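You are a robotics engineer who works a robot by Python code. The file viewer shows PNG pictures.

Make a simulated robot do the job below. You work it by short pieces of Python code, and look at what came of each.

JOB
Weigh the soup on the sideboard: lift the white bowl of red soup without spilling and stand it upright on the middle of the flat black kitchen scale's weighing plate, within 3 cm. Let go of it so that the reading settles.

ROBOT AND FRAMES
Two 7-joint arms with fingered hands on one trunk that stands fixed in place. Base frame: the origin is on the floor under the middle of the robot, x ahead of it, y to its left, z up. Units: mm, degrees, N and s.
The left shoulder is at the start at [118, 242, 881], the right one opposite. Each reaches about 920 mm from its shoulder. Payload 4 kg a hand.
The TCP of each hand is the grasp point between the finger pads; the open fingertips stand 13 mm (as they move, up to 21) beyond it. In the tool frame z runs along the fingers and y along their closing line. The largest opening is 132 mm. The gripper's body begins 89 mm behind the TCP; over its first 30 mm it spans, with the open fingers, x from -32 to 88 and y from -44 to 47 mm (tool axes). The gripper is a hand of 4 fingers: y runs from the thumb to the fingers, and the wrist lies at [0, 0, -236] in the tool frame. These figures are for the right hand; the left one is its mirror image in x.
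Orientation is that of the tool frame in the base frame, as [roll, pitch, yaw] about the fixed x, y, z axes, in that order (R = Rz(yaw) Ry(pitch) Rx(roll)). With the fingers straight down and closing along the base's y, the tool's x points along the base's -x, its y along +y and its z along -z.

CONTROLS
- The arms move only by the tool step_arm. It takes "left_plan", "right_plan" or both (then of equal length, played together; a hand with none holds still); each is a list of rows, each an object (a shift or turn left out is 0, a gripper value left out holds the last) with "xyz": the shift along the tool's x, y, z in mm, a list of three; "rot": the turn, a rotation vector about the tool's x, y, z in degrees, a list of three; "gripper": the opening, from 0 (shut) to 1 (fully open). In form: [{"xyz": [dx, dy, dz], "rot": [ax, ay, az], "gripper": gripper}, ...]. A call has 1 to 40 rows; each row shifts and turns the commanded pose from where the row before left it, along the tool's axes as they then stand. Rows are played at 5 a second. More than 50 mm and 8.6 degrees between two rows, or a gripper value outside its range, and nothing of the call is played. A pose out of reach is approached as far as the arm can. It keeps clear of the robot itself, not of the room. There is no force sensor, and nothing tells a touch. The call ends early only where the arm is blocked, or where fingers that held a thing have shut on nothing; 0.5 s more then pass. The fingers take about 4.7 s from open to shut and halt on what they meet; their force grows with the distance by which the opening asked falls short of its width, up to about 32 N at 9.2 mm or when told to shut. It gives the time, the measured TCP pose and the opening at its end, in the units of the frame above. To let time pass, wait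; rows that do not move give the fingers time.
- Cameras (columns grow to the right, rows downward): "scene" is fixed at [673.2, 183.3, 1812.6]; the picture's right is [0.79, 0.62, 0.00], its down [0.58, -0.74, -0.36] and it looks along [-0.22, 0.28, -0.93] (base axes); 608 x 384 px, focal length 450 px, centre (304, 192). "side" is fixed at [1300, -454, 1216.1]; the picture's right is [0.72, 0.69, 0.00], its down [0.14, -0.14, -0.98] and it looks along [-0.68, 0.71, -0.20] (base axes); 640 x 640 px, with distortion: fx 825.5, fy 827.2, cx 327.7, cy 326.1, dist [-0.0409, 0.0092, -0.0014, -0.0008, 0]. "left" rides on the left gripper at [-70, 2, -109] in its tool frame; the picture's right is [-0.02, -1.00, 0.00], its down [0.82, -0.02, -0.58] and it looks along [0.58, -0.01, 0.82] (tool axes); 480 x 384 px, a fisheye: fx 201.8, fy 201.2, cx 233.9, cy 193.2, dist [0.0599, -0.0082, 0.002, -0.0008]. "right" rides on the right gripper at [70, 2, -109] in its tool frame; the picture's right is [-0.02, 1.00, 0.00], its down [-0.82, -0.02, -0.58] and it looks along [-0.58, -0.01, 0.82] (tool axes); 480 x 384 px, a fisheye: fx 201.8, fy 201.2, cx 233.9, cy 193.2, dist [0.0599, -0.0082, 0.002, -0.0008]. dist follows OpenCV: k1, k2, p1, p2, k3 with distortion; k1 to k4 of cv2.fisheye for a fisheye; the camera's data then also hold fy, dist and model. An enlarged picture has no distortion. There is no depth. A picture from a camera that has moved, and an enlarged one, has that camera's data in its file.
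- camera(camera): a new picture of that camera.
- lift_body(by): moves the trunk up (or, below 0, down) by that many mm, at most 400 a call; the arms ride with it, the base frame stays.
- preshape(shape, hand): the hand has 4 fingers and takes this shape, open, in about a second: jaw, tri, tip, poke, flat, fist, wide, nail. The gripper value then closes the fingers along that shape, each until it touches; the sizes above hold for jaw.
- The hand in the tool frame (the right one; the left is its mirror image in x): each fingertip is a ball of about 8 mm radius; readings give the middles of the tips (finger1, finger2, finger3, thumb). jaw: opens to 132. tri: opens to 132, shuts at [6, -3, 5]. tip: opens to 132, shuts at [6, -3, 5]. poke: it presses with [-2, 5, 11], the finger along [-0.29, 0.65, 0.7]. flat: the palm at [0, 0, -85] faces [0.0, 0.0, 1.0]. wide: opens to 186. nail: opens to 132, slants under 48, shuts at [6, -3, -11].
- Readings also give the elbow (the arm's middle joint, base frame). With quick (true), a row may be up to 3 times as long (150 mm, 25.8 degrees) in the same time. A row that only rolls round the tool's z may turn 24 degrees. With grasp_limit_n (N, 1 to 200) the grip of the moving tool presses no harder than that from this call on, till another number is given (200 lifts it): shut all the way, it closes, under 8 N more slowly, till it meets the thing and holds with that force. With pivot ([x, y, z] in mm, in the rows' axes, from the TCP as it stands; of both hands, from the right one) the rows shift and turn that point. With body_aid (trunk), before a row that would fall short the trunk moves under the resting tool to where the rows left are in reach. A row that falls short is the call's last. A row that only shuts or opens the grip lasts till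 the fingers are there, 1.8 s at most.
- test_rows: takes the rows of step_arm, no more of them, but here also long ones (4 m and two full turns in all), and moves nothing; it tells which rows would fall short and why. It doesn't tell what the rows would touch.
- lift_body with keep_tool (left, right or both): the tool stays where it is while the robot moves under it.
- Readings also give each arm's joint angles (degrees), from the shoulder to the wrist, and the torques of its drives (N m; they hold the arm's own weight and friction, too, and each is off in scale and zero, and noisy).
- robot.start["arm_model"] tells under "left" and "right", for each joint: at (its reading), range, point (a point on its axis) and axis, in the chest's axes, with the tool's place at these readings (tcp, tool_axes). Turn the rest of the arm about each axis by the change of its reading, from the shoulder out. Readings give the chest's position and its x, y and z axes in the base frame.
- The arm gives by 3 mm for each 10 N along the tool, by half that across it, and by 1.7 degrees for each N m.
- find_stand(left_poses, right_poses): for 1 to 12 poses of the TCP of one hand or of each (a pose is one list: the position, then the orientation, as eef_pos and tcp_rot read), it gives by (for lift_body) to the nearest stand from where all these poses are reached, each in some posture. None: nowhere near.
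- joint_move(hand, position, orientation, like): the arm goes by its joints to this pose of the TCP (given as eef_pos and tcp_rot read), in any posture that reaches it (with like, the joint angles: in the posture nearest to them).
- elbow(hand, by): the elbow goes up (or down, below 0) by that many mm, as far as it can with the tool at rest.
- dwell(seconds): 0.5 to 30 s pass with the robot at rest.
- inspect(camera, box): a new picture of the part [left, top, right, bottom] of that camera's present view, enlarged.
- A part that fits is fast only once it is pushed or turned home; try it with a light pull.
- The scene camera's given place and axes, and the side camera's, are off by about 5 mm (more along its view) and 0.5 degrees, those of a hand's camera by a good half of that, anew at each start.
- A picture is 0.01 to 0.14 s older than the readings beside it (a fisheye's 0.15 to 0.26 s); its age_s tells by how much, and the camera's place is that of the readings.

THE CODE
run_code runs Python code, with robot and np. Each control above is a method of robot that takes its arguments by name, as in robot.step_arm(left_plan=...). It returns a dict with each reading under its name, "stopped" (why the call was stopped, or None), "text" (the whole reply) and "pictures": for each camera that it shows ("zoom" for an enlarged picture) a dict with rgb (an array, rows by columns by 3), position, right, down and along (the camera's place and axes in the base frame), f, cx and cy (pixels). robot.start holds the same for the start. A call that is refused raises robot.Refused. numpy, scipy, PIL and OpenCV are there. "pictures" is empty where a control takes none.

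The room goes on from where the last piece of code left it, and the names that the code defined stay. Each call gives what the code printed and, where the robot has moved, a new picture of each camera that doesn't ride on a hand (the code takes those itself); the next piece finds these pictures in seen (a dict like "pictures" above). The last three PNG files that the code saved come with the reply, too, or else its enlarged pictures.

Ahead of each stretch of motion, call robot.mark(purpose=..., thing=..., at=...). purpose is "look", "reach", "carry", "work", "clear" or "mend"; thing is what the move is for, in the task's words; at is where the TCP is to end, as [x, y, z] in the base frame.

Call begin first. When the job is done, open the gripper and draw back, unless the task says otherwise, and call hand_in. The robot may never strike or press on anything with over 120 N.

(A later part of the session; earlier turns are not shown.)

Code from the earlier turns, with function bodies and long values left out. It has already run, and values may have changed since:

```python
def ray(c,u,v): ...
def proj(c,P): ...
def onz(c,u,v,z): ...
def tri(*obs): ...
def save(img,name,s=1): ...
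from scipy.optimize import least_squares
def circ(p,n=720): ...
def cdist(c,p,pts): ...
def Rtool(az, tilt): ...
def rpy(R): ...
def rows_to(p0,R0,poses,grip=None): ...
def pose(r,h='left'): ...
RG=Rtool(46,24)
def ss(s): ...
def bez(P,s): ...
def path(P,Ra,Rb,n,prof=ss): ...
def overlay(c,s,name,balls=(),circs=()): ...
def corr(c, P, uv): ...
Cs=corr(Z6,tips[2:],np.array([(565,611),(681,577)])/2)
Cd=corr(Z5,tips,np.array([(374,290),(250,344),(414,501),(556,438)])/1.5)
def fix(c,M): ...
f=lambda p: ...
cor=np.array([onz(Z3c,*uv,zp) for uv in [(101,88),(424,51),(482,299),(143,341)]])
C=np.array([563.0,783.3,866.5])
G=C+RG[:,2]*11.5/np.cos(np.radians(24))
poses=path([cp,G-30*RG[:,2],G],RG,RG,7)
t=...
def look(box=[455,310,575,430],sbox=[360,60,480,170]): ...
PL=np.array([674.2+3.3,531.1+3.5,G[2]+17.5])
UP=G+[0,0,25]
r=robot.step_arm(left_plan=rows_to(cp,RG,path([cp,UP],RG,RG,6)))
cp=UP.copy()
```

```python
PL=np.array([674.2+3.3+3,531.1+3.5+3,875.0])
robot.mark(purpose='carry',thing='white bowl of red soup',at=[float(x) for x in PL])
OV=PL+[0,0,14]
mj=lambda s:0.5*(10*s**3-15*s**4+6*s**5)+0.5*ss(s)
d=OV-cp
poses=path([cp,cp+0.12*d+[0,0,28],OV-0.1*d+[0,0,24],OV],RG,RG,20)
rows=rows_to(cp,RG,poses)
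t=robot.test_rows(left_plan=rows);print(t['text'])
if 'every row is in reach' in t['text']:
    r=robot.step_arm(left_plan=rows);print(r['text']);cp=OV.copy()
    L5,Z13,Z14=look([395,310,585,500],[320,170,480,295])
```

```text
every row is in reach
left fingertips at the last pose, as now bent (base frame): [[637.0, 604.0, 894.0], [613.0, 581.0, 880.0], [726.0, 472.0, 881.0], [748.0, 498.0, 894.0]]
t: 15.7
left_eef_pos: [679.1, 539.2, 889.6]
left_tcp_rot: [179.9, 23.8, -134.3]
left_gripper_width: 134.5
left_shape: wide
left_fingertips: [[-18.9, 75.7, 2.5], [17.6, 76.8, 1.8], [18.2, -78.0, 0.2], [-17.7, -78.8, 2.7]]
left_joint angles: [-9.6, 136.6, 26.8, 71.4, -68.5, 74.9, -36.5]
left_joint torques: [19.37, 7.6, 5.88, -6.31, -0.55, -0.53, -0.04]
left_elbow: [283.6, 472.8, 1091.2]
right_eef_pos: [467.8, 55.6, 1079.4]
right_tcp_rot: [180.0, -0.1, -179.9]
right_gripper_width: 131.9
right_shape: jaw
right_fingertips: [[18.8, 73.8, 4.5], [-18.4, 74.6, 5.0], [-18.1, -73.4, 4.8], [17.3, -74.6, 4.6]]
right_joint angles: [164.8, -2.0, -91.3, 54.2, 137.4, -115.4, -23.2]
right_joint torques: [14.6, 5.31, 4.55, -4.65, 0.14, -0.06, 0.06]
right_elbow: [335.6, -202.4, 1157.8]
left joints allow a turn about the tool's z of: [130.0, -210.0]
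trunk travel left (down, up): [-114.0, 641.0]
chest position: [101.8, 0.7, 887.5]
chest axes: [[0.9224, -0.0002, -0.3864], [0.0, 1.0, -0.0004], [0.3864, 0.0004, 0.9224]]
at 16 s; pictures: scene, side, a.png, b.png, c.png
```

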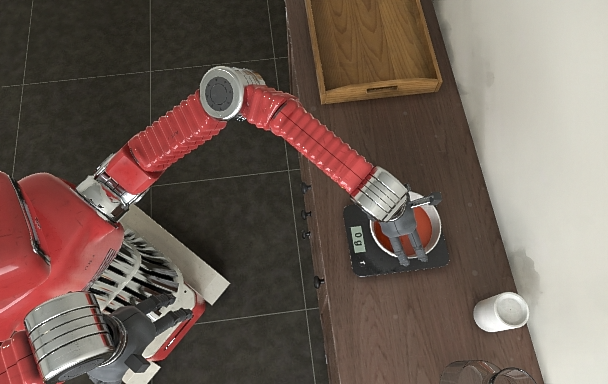

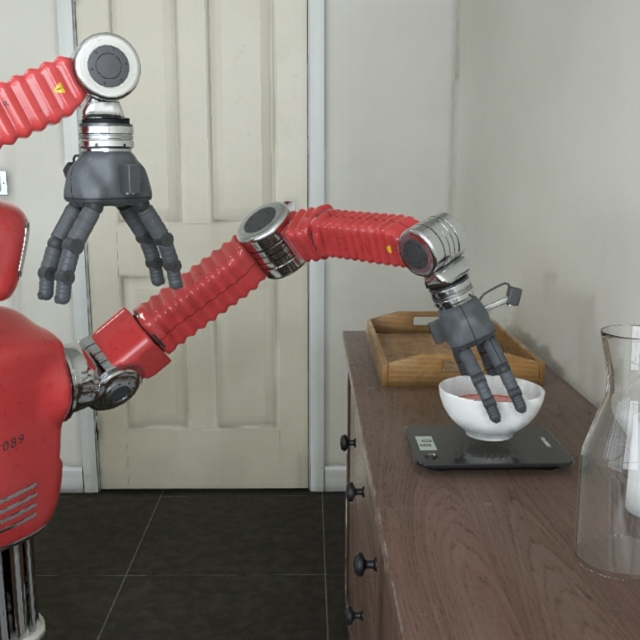

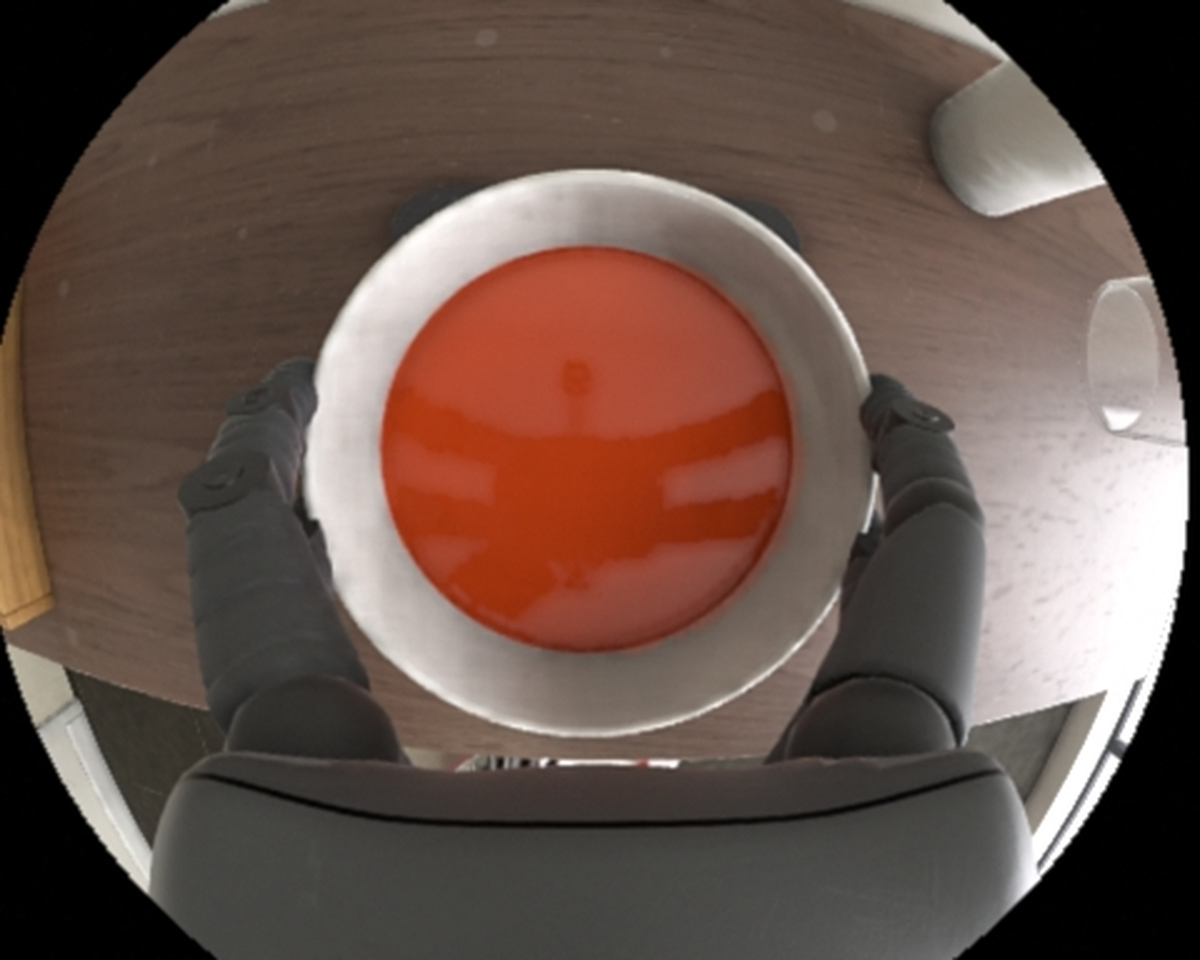

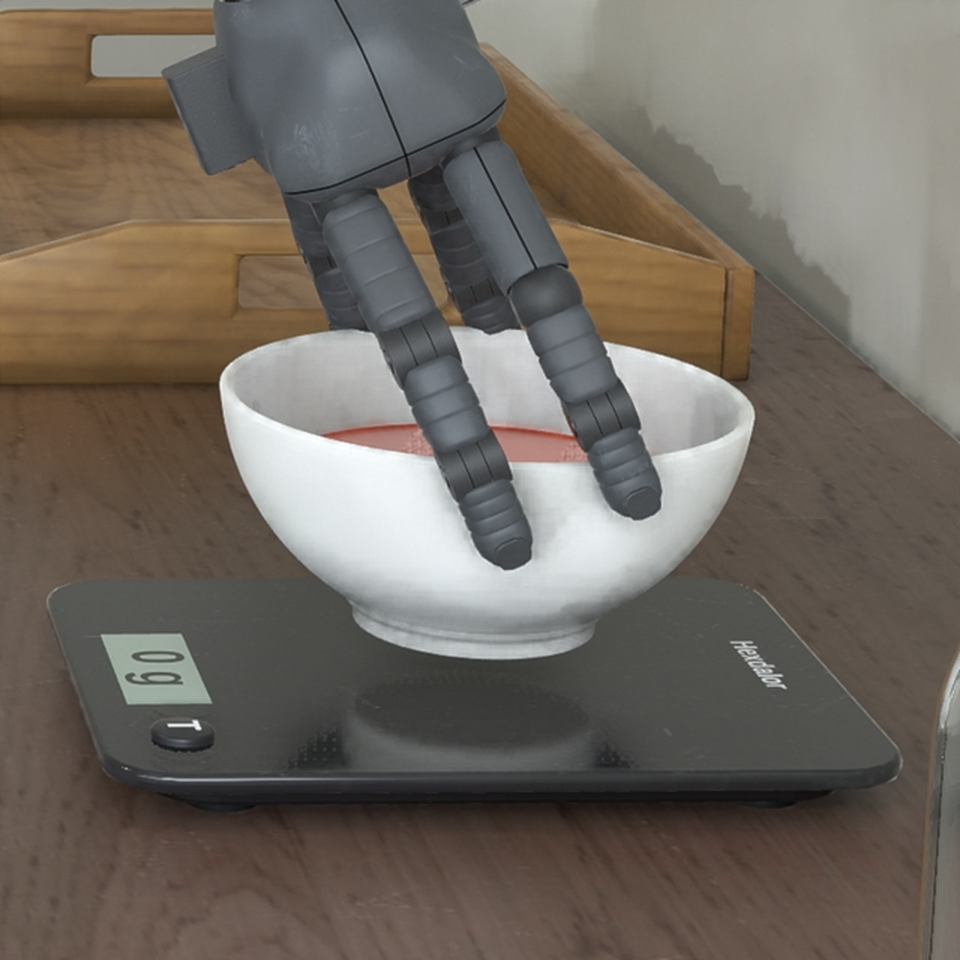

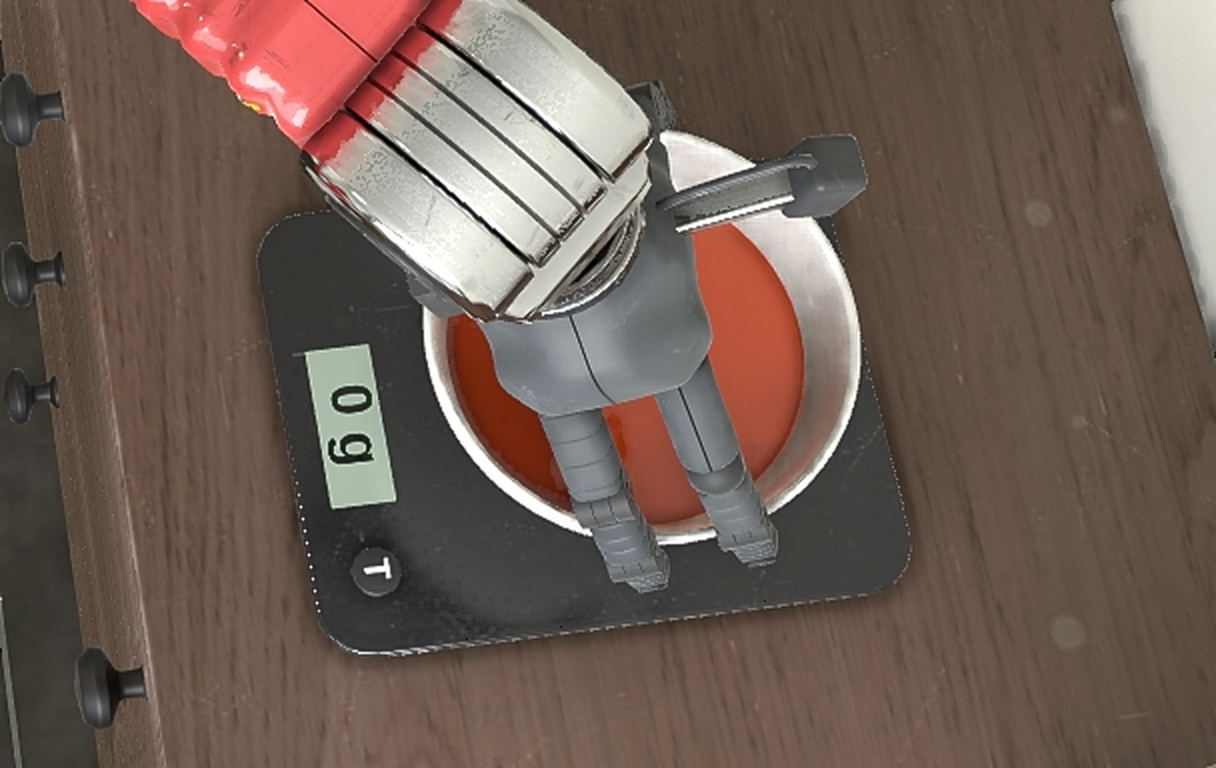

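```python
zs_=np.cumsum([1.5,3,3.5,3,2,1.5,1.0])
poses=[(cp-[0,0,z],RG) for z in zs_]
r=robot.step_arm(left_plan=rows_to(cp,RG,poses));print(r['text']);cp=poses[-1][0].copy()
L6,Z15,Z16=look([395,310,585,500],[320,170,480,295])
```

```text
t: 17.6
left_eef_pos: [680.4, 536.7, 874.5]
left_tcp_rot: [179.7, 23.9, -134.4]
left_gripper_width: 132.2
left_shape: wide
left_fingertips: [[-18.9, 75.7, 2.5], [17.6, 76.8, 1.8], [18.2, -78.0, 0.2], [-17.7, -78.8, 2.7]]
left_joint angles: [-10.2, 136.2, 26.2, 72.9, -69.2, 73.3, -35.2]
left_joint torques: [17.46, 7.66, 5.13, -5.69, -0.33, -0.61, 0.0]
left_elbow: [283.2, 479.2, 1088.3]
right_eef_pos: [467.6, 55.3, 1079.4]
right_tcp_rot: [180.0, -0.1, -179.9]
right_gripper_width: 131.9
right_shape: jaw
right_fingertips: [[18.8, 73.8, 4.5], [-18.4, 74.6, 5.0], [-18.1, -73.4, 4.8], [17.3, -74.6, 4.6]]
right_joint angles: [164.8, -2.0, -91.3, 54.3, 137.3, -115.3, -23.2]
right_joint torques: [14.31, 4.87, 4.51, -4.48, 0.17, -0.13, 0.08]
right_elbow: [335.6, -202.4, 1157.8]
left joints allow a turn about the tool's z of: [140.0, -210.0]
trunk travel left (down, up): [-114.0, 641.0]
chest position: [101.5, 0.5, 887.6]
chest axes: [[0.9225, -0.0001, -0.386], [0.0, 1.0, -0.0002], [0.386, 0.0001, 0.9225]]
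at 18 s; pictures: scene, side, a.png, b.png, c.png
```

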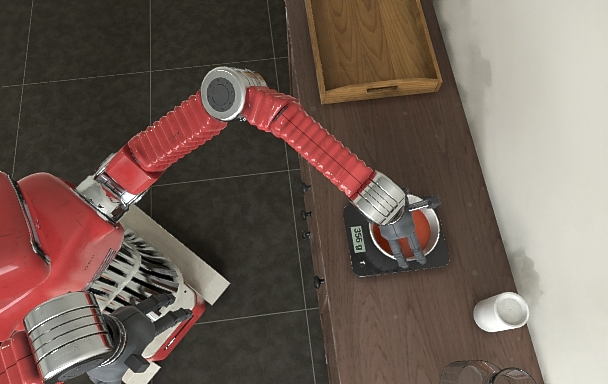

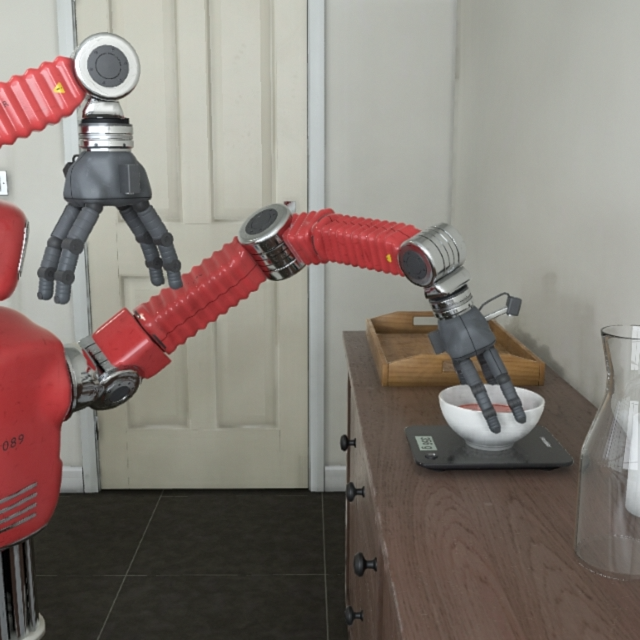

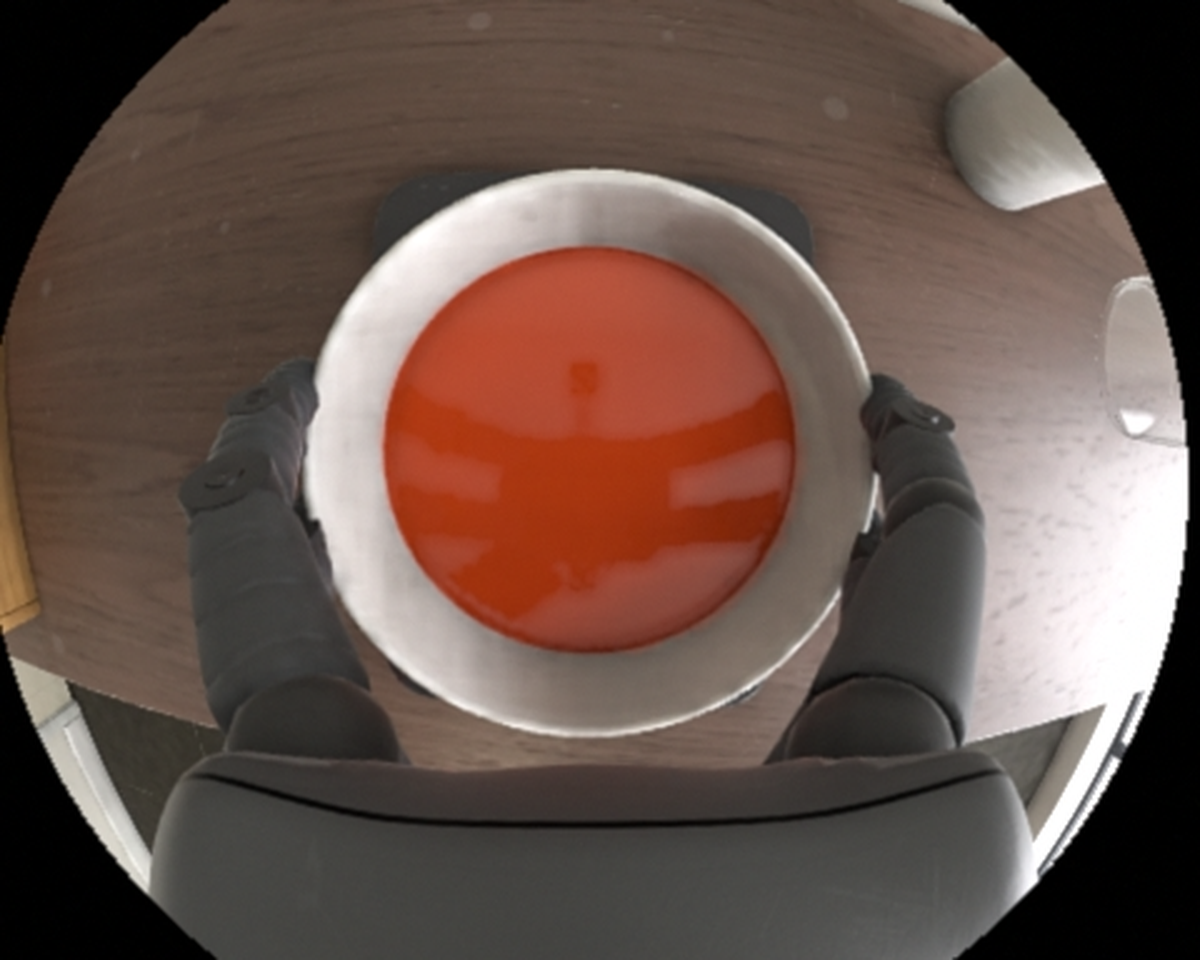

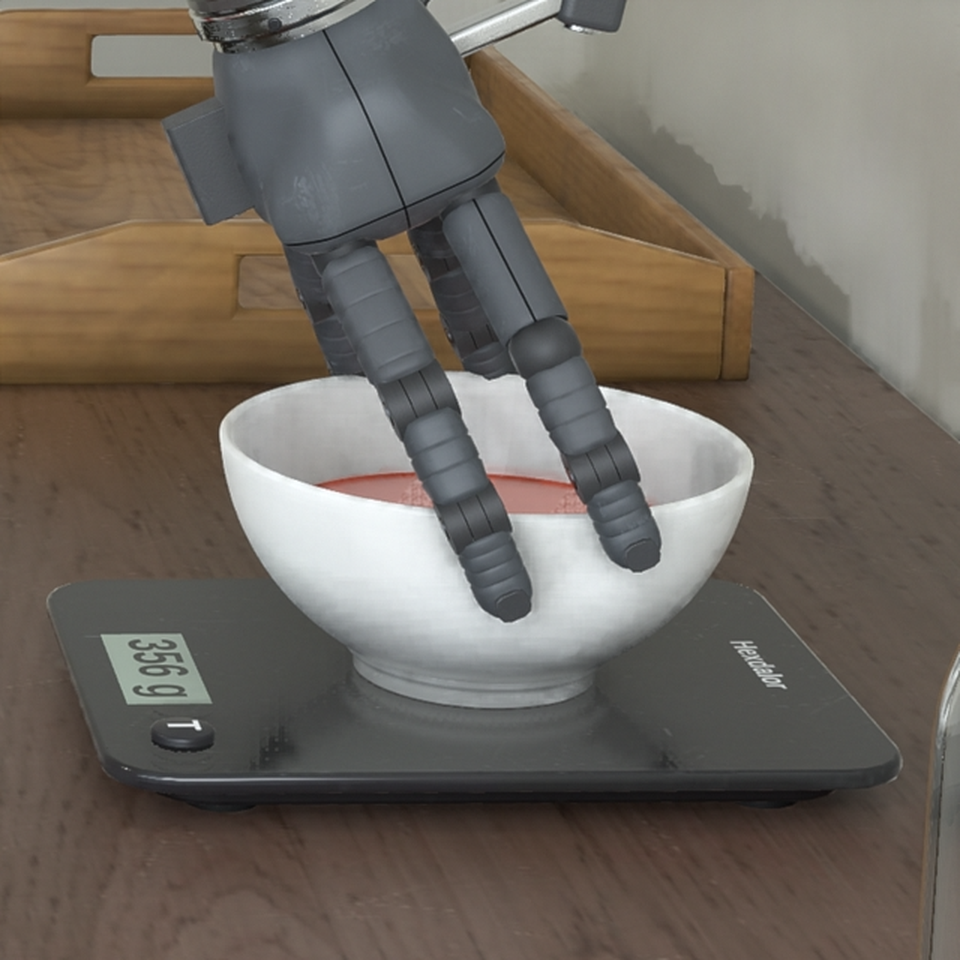

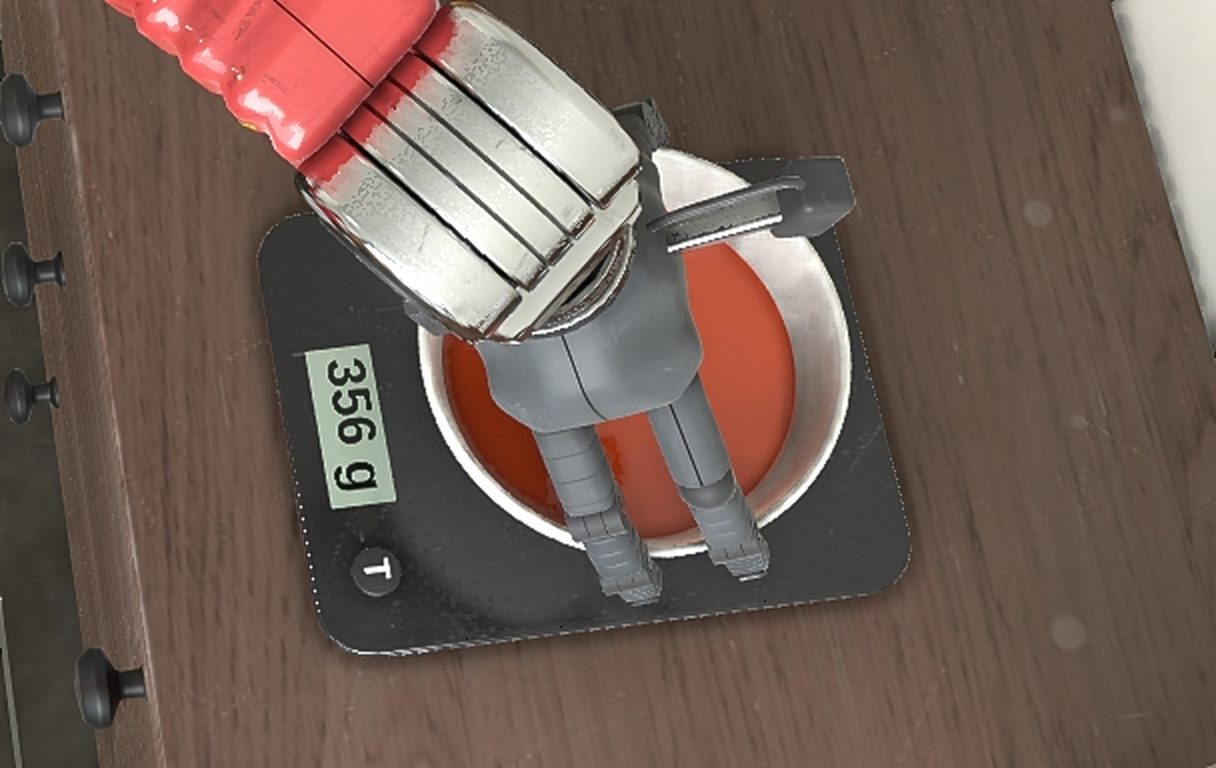

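```python
END=cp+np.array([-115,-115,150.])
robot.mark(purpose='clear',thing='white bowl of red soup',at=[float(x) for x in END])
poses=path([cp,cp-130*RG[:,2],END],RG,RG,11)
rows=rows_to(cp,RG,poses)
t=robot.test_rows(left_plan=rows);print(t['text'])
r=robot.step_arm(left_plan=[{'gripper':1.0}]);print(r['t'],r['left_gripper_width'],r['left_fingertips'])
if min(abs(f[1]) for f in r['left_fingertips'])>91 and 'every row is in reach' in t['text']:
    r=robot.step_arm(left_plan=rows);print(r['text']);cp=END.copy()
L7,Z17,Z18=look([395,310,585,500],[320,170,480,295])
```

```text
every row is in reach
left fingertips at the last pose, as now bent (base frame): [[523.0, 489.0, 1028.0], [499.0, 465.0, 1015.0], [610.0, 356.0, 1016.0], [633.0, 382.0, 1028.0]]
19.7 184.3 [[-18.1, 101.0, -11.6], [18.6, 103.5, -12.4], [18.2, -103.5, -12.8], [-19.0, -100.2, -13.9]]
t: 23.1
left_eef_pos: [564.8, 423.4, 1023.9]
left_tcp_rot: [179.9, 23.8, -134.2]
left_gripper_width: 184.4
left_shape: wide
left_fingertips: [[-18.1, 101.0, -11.6], [18.6, 103.5, -12.4], [18.2, -103.5, -12.8], [-19.0, -100.2, -13.9]]
left_joint angles: [10.6, 139.4, 33.7, 87.1, -63.7, 93.4, -24.0]
left_joint torques: [10.27, 5.99, 3.93, -5.07, -0.26, -0.18, 0.01]
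left_elbow: [203.3, 461.3, 1151.5]
right_eef_pos: [467.7, 54.9, 1080.2]
right_tcp_rot: [180.0, -0.1, -179.9]
right_gripper_width: 131.9
right_shape: jaw
right_fingertips: [[18.8, 73.8, 4.5], [-18.4, 74.6, 5.0], [-18.1, -73.4, 4.8], [17.3, -74.6, 4.6]]
right_joint angles: [164.7, -2.0, -91.3, 54.2, 137.3, -115.3, -23.3]
right_joint torques: [14.81, 5.16, 4.52, -4.62, 0.15, -0.07, 0.06]
right_elbow: [335.6, -202.4, 1157.8]
left joints allow a turn about the tool's z of: [150.0, -200.0]
trunk travel left (down, up): [-114.0, 641.0]
chest position: [100.3, 1.6, 886.4]
chest axes: [[0.9228, 0.0, -0.3853], [0.0, 1.0, -0.0001], [0.3853, 0.0, 0.9228]]
at 23 s; pictures: scene, side, a.png, b.png, c.png
```

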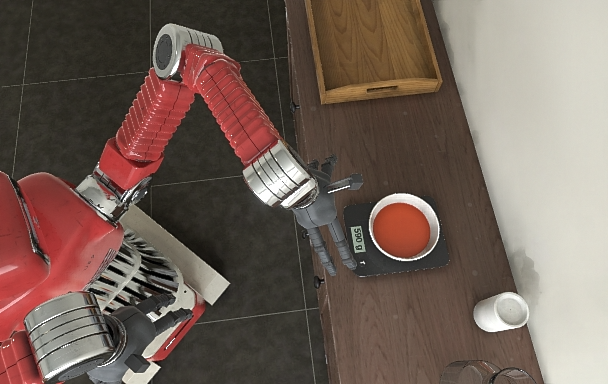

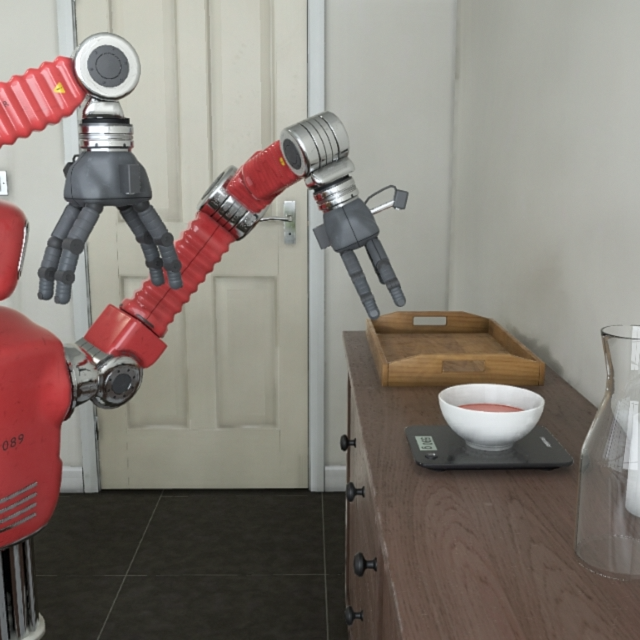

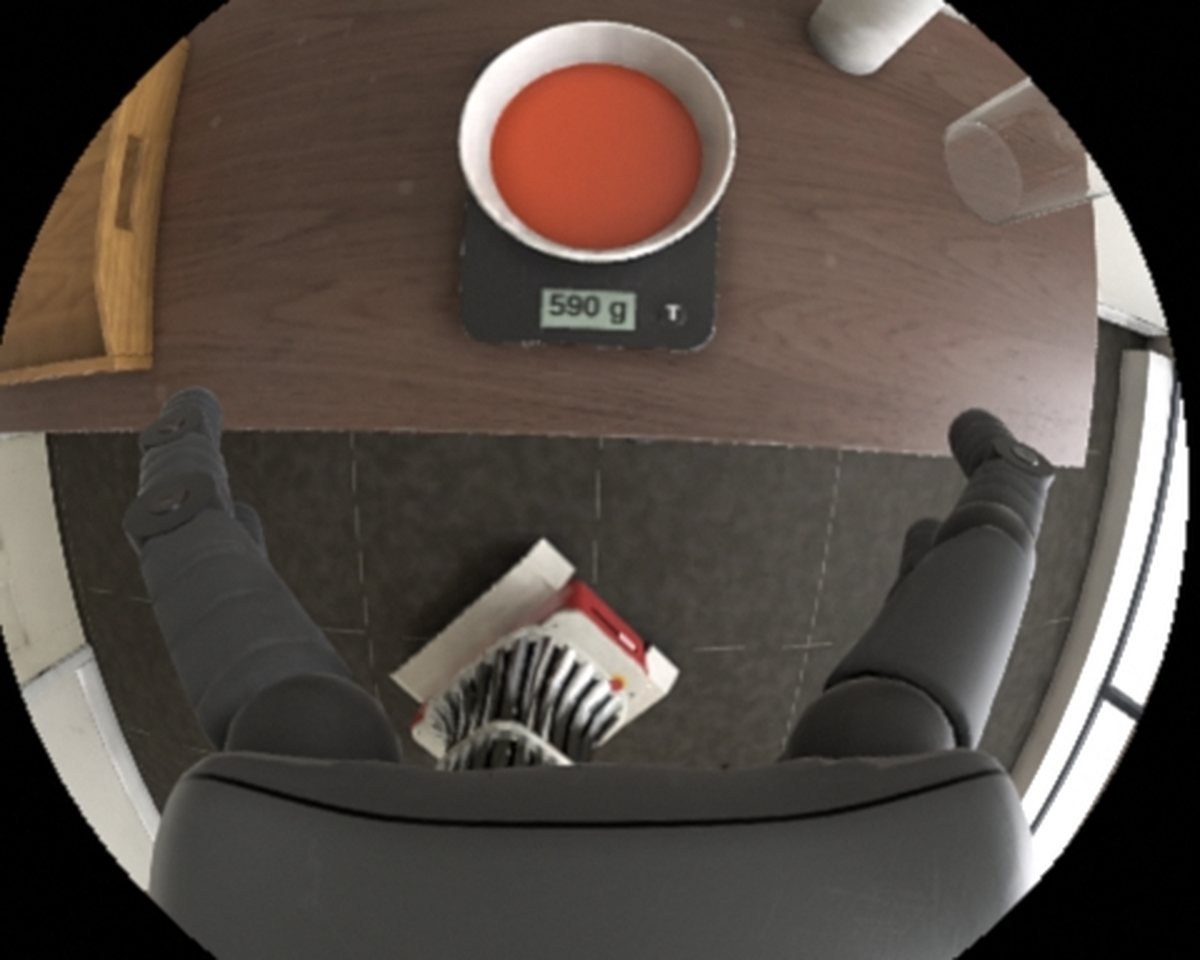

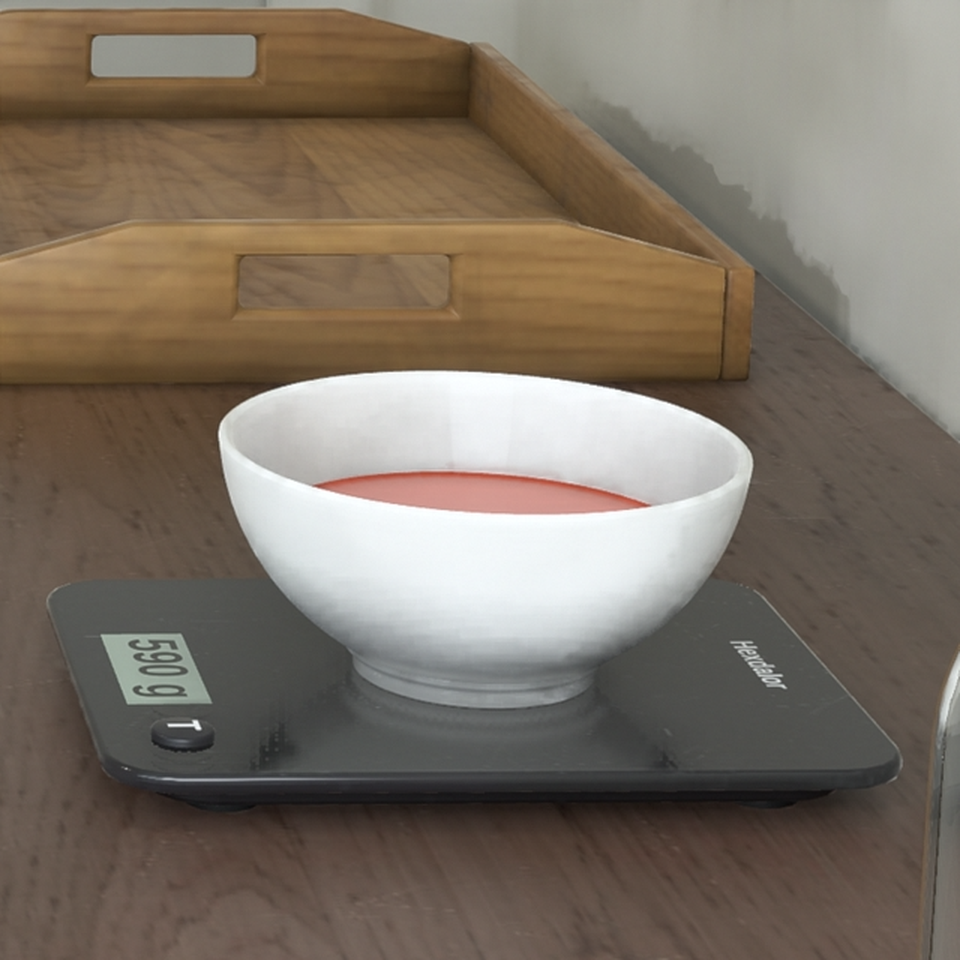

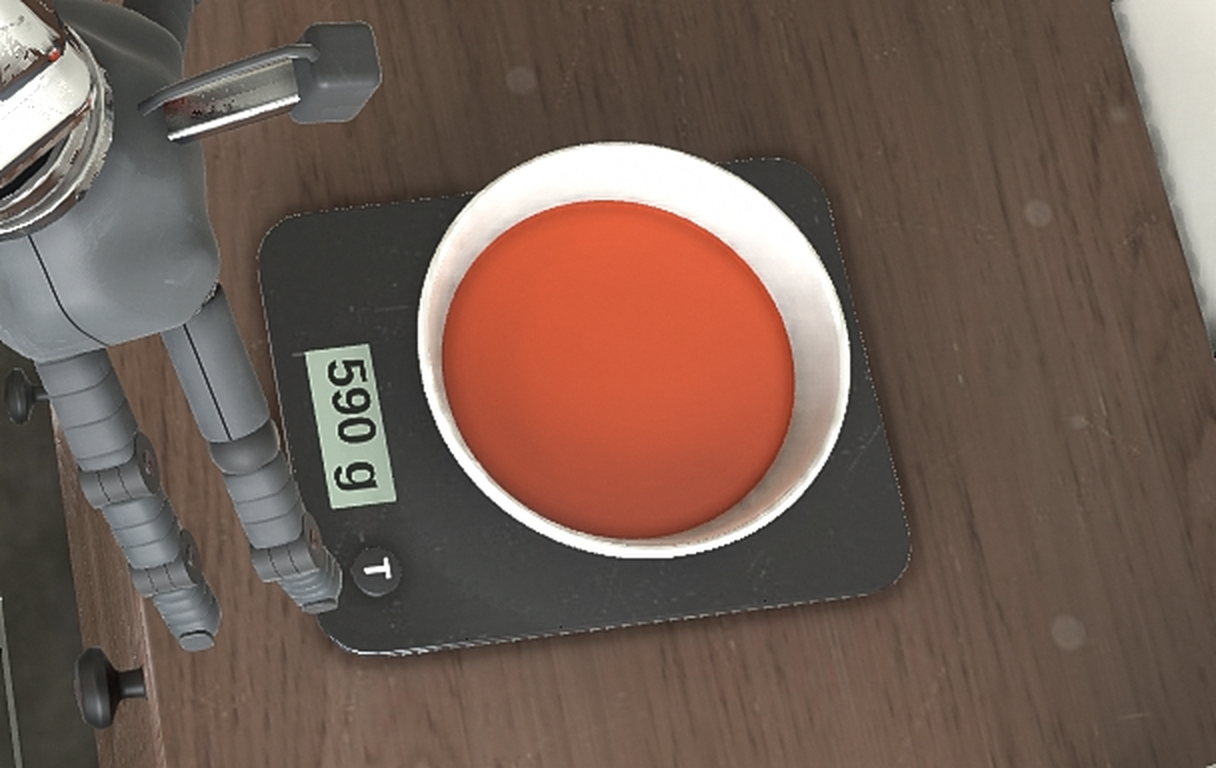

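```python
A,Bz=fix(Z17,Cd),fix(Z18,Cs)
sp=np.array([(615,141),(418,325),(851,355),(478,192),(720,165),(810,245),(770,521)])/2
dp=np.array([(218,432),(430,371),(753,465),(300,381),(620,390)])/1.5
q=least_squares(lambda p:np.r_[cdist(Bz,p,sp)/Bz['f']*1000,cdist(A,p,dp)/A['f']*1200],[677,534,886,75],diff_step=1e-4)
print(q.x,q.fun.round(1),'offset',np.linalg.norm(q.x[:2]-cor.mean(0)[:2]))
robot.dwell(seconds=1.5)
z=robot.inspect(camera='scene',box=[290,60,540,340])
```

```text
[678.19223812 535.31339145 886.13745645  75.45899532] [0.1 0.3 0.4 0.2 0.2 0.6 0.1 0.  0.1 0.  0.4 0.3] offset 5.744896774782197
at 25 s; pictures: scene, side, 097_zoom.png
```

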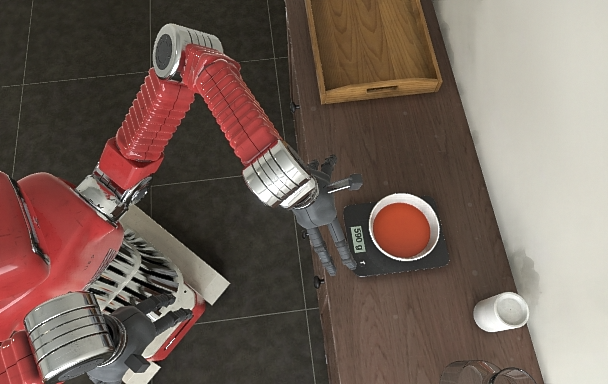

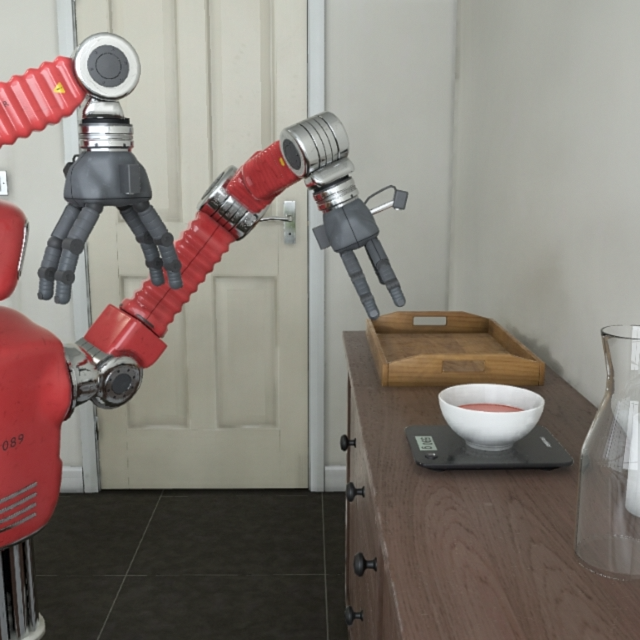

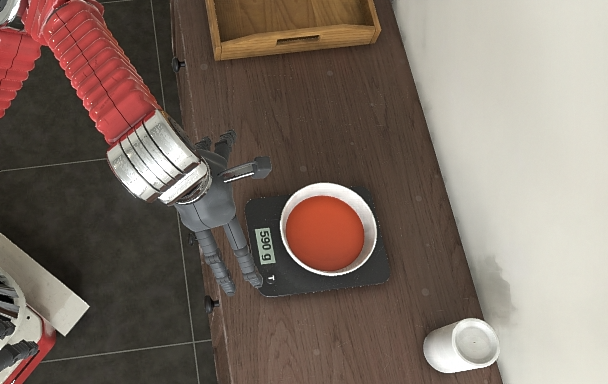

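Request:
hand_in()

```text
Handed in.
```

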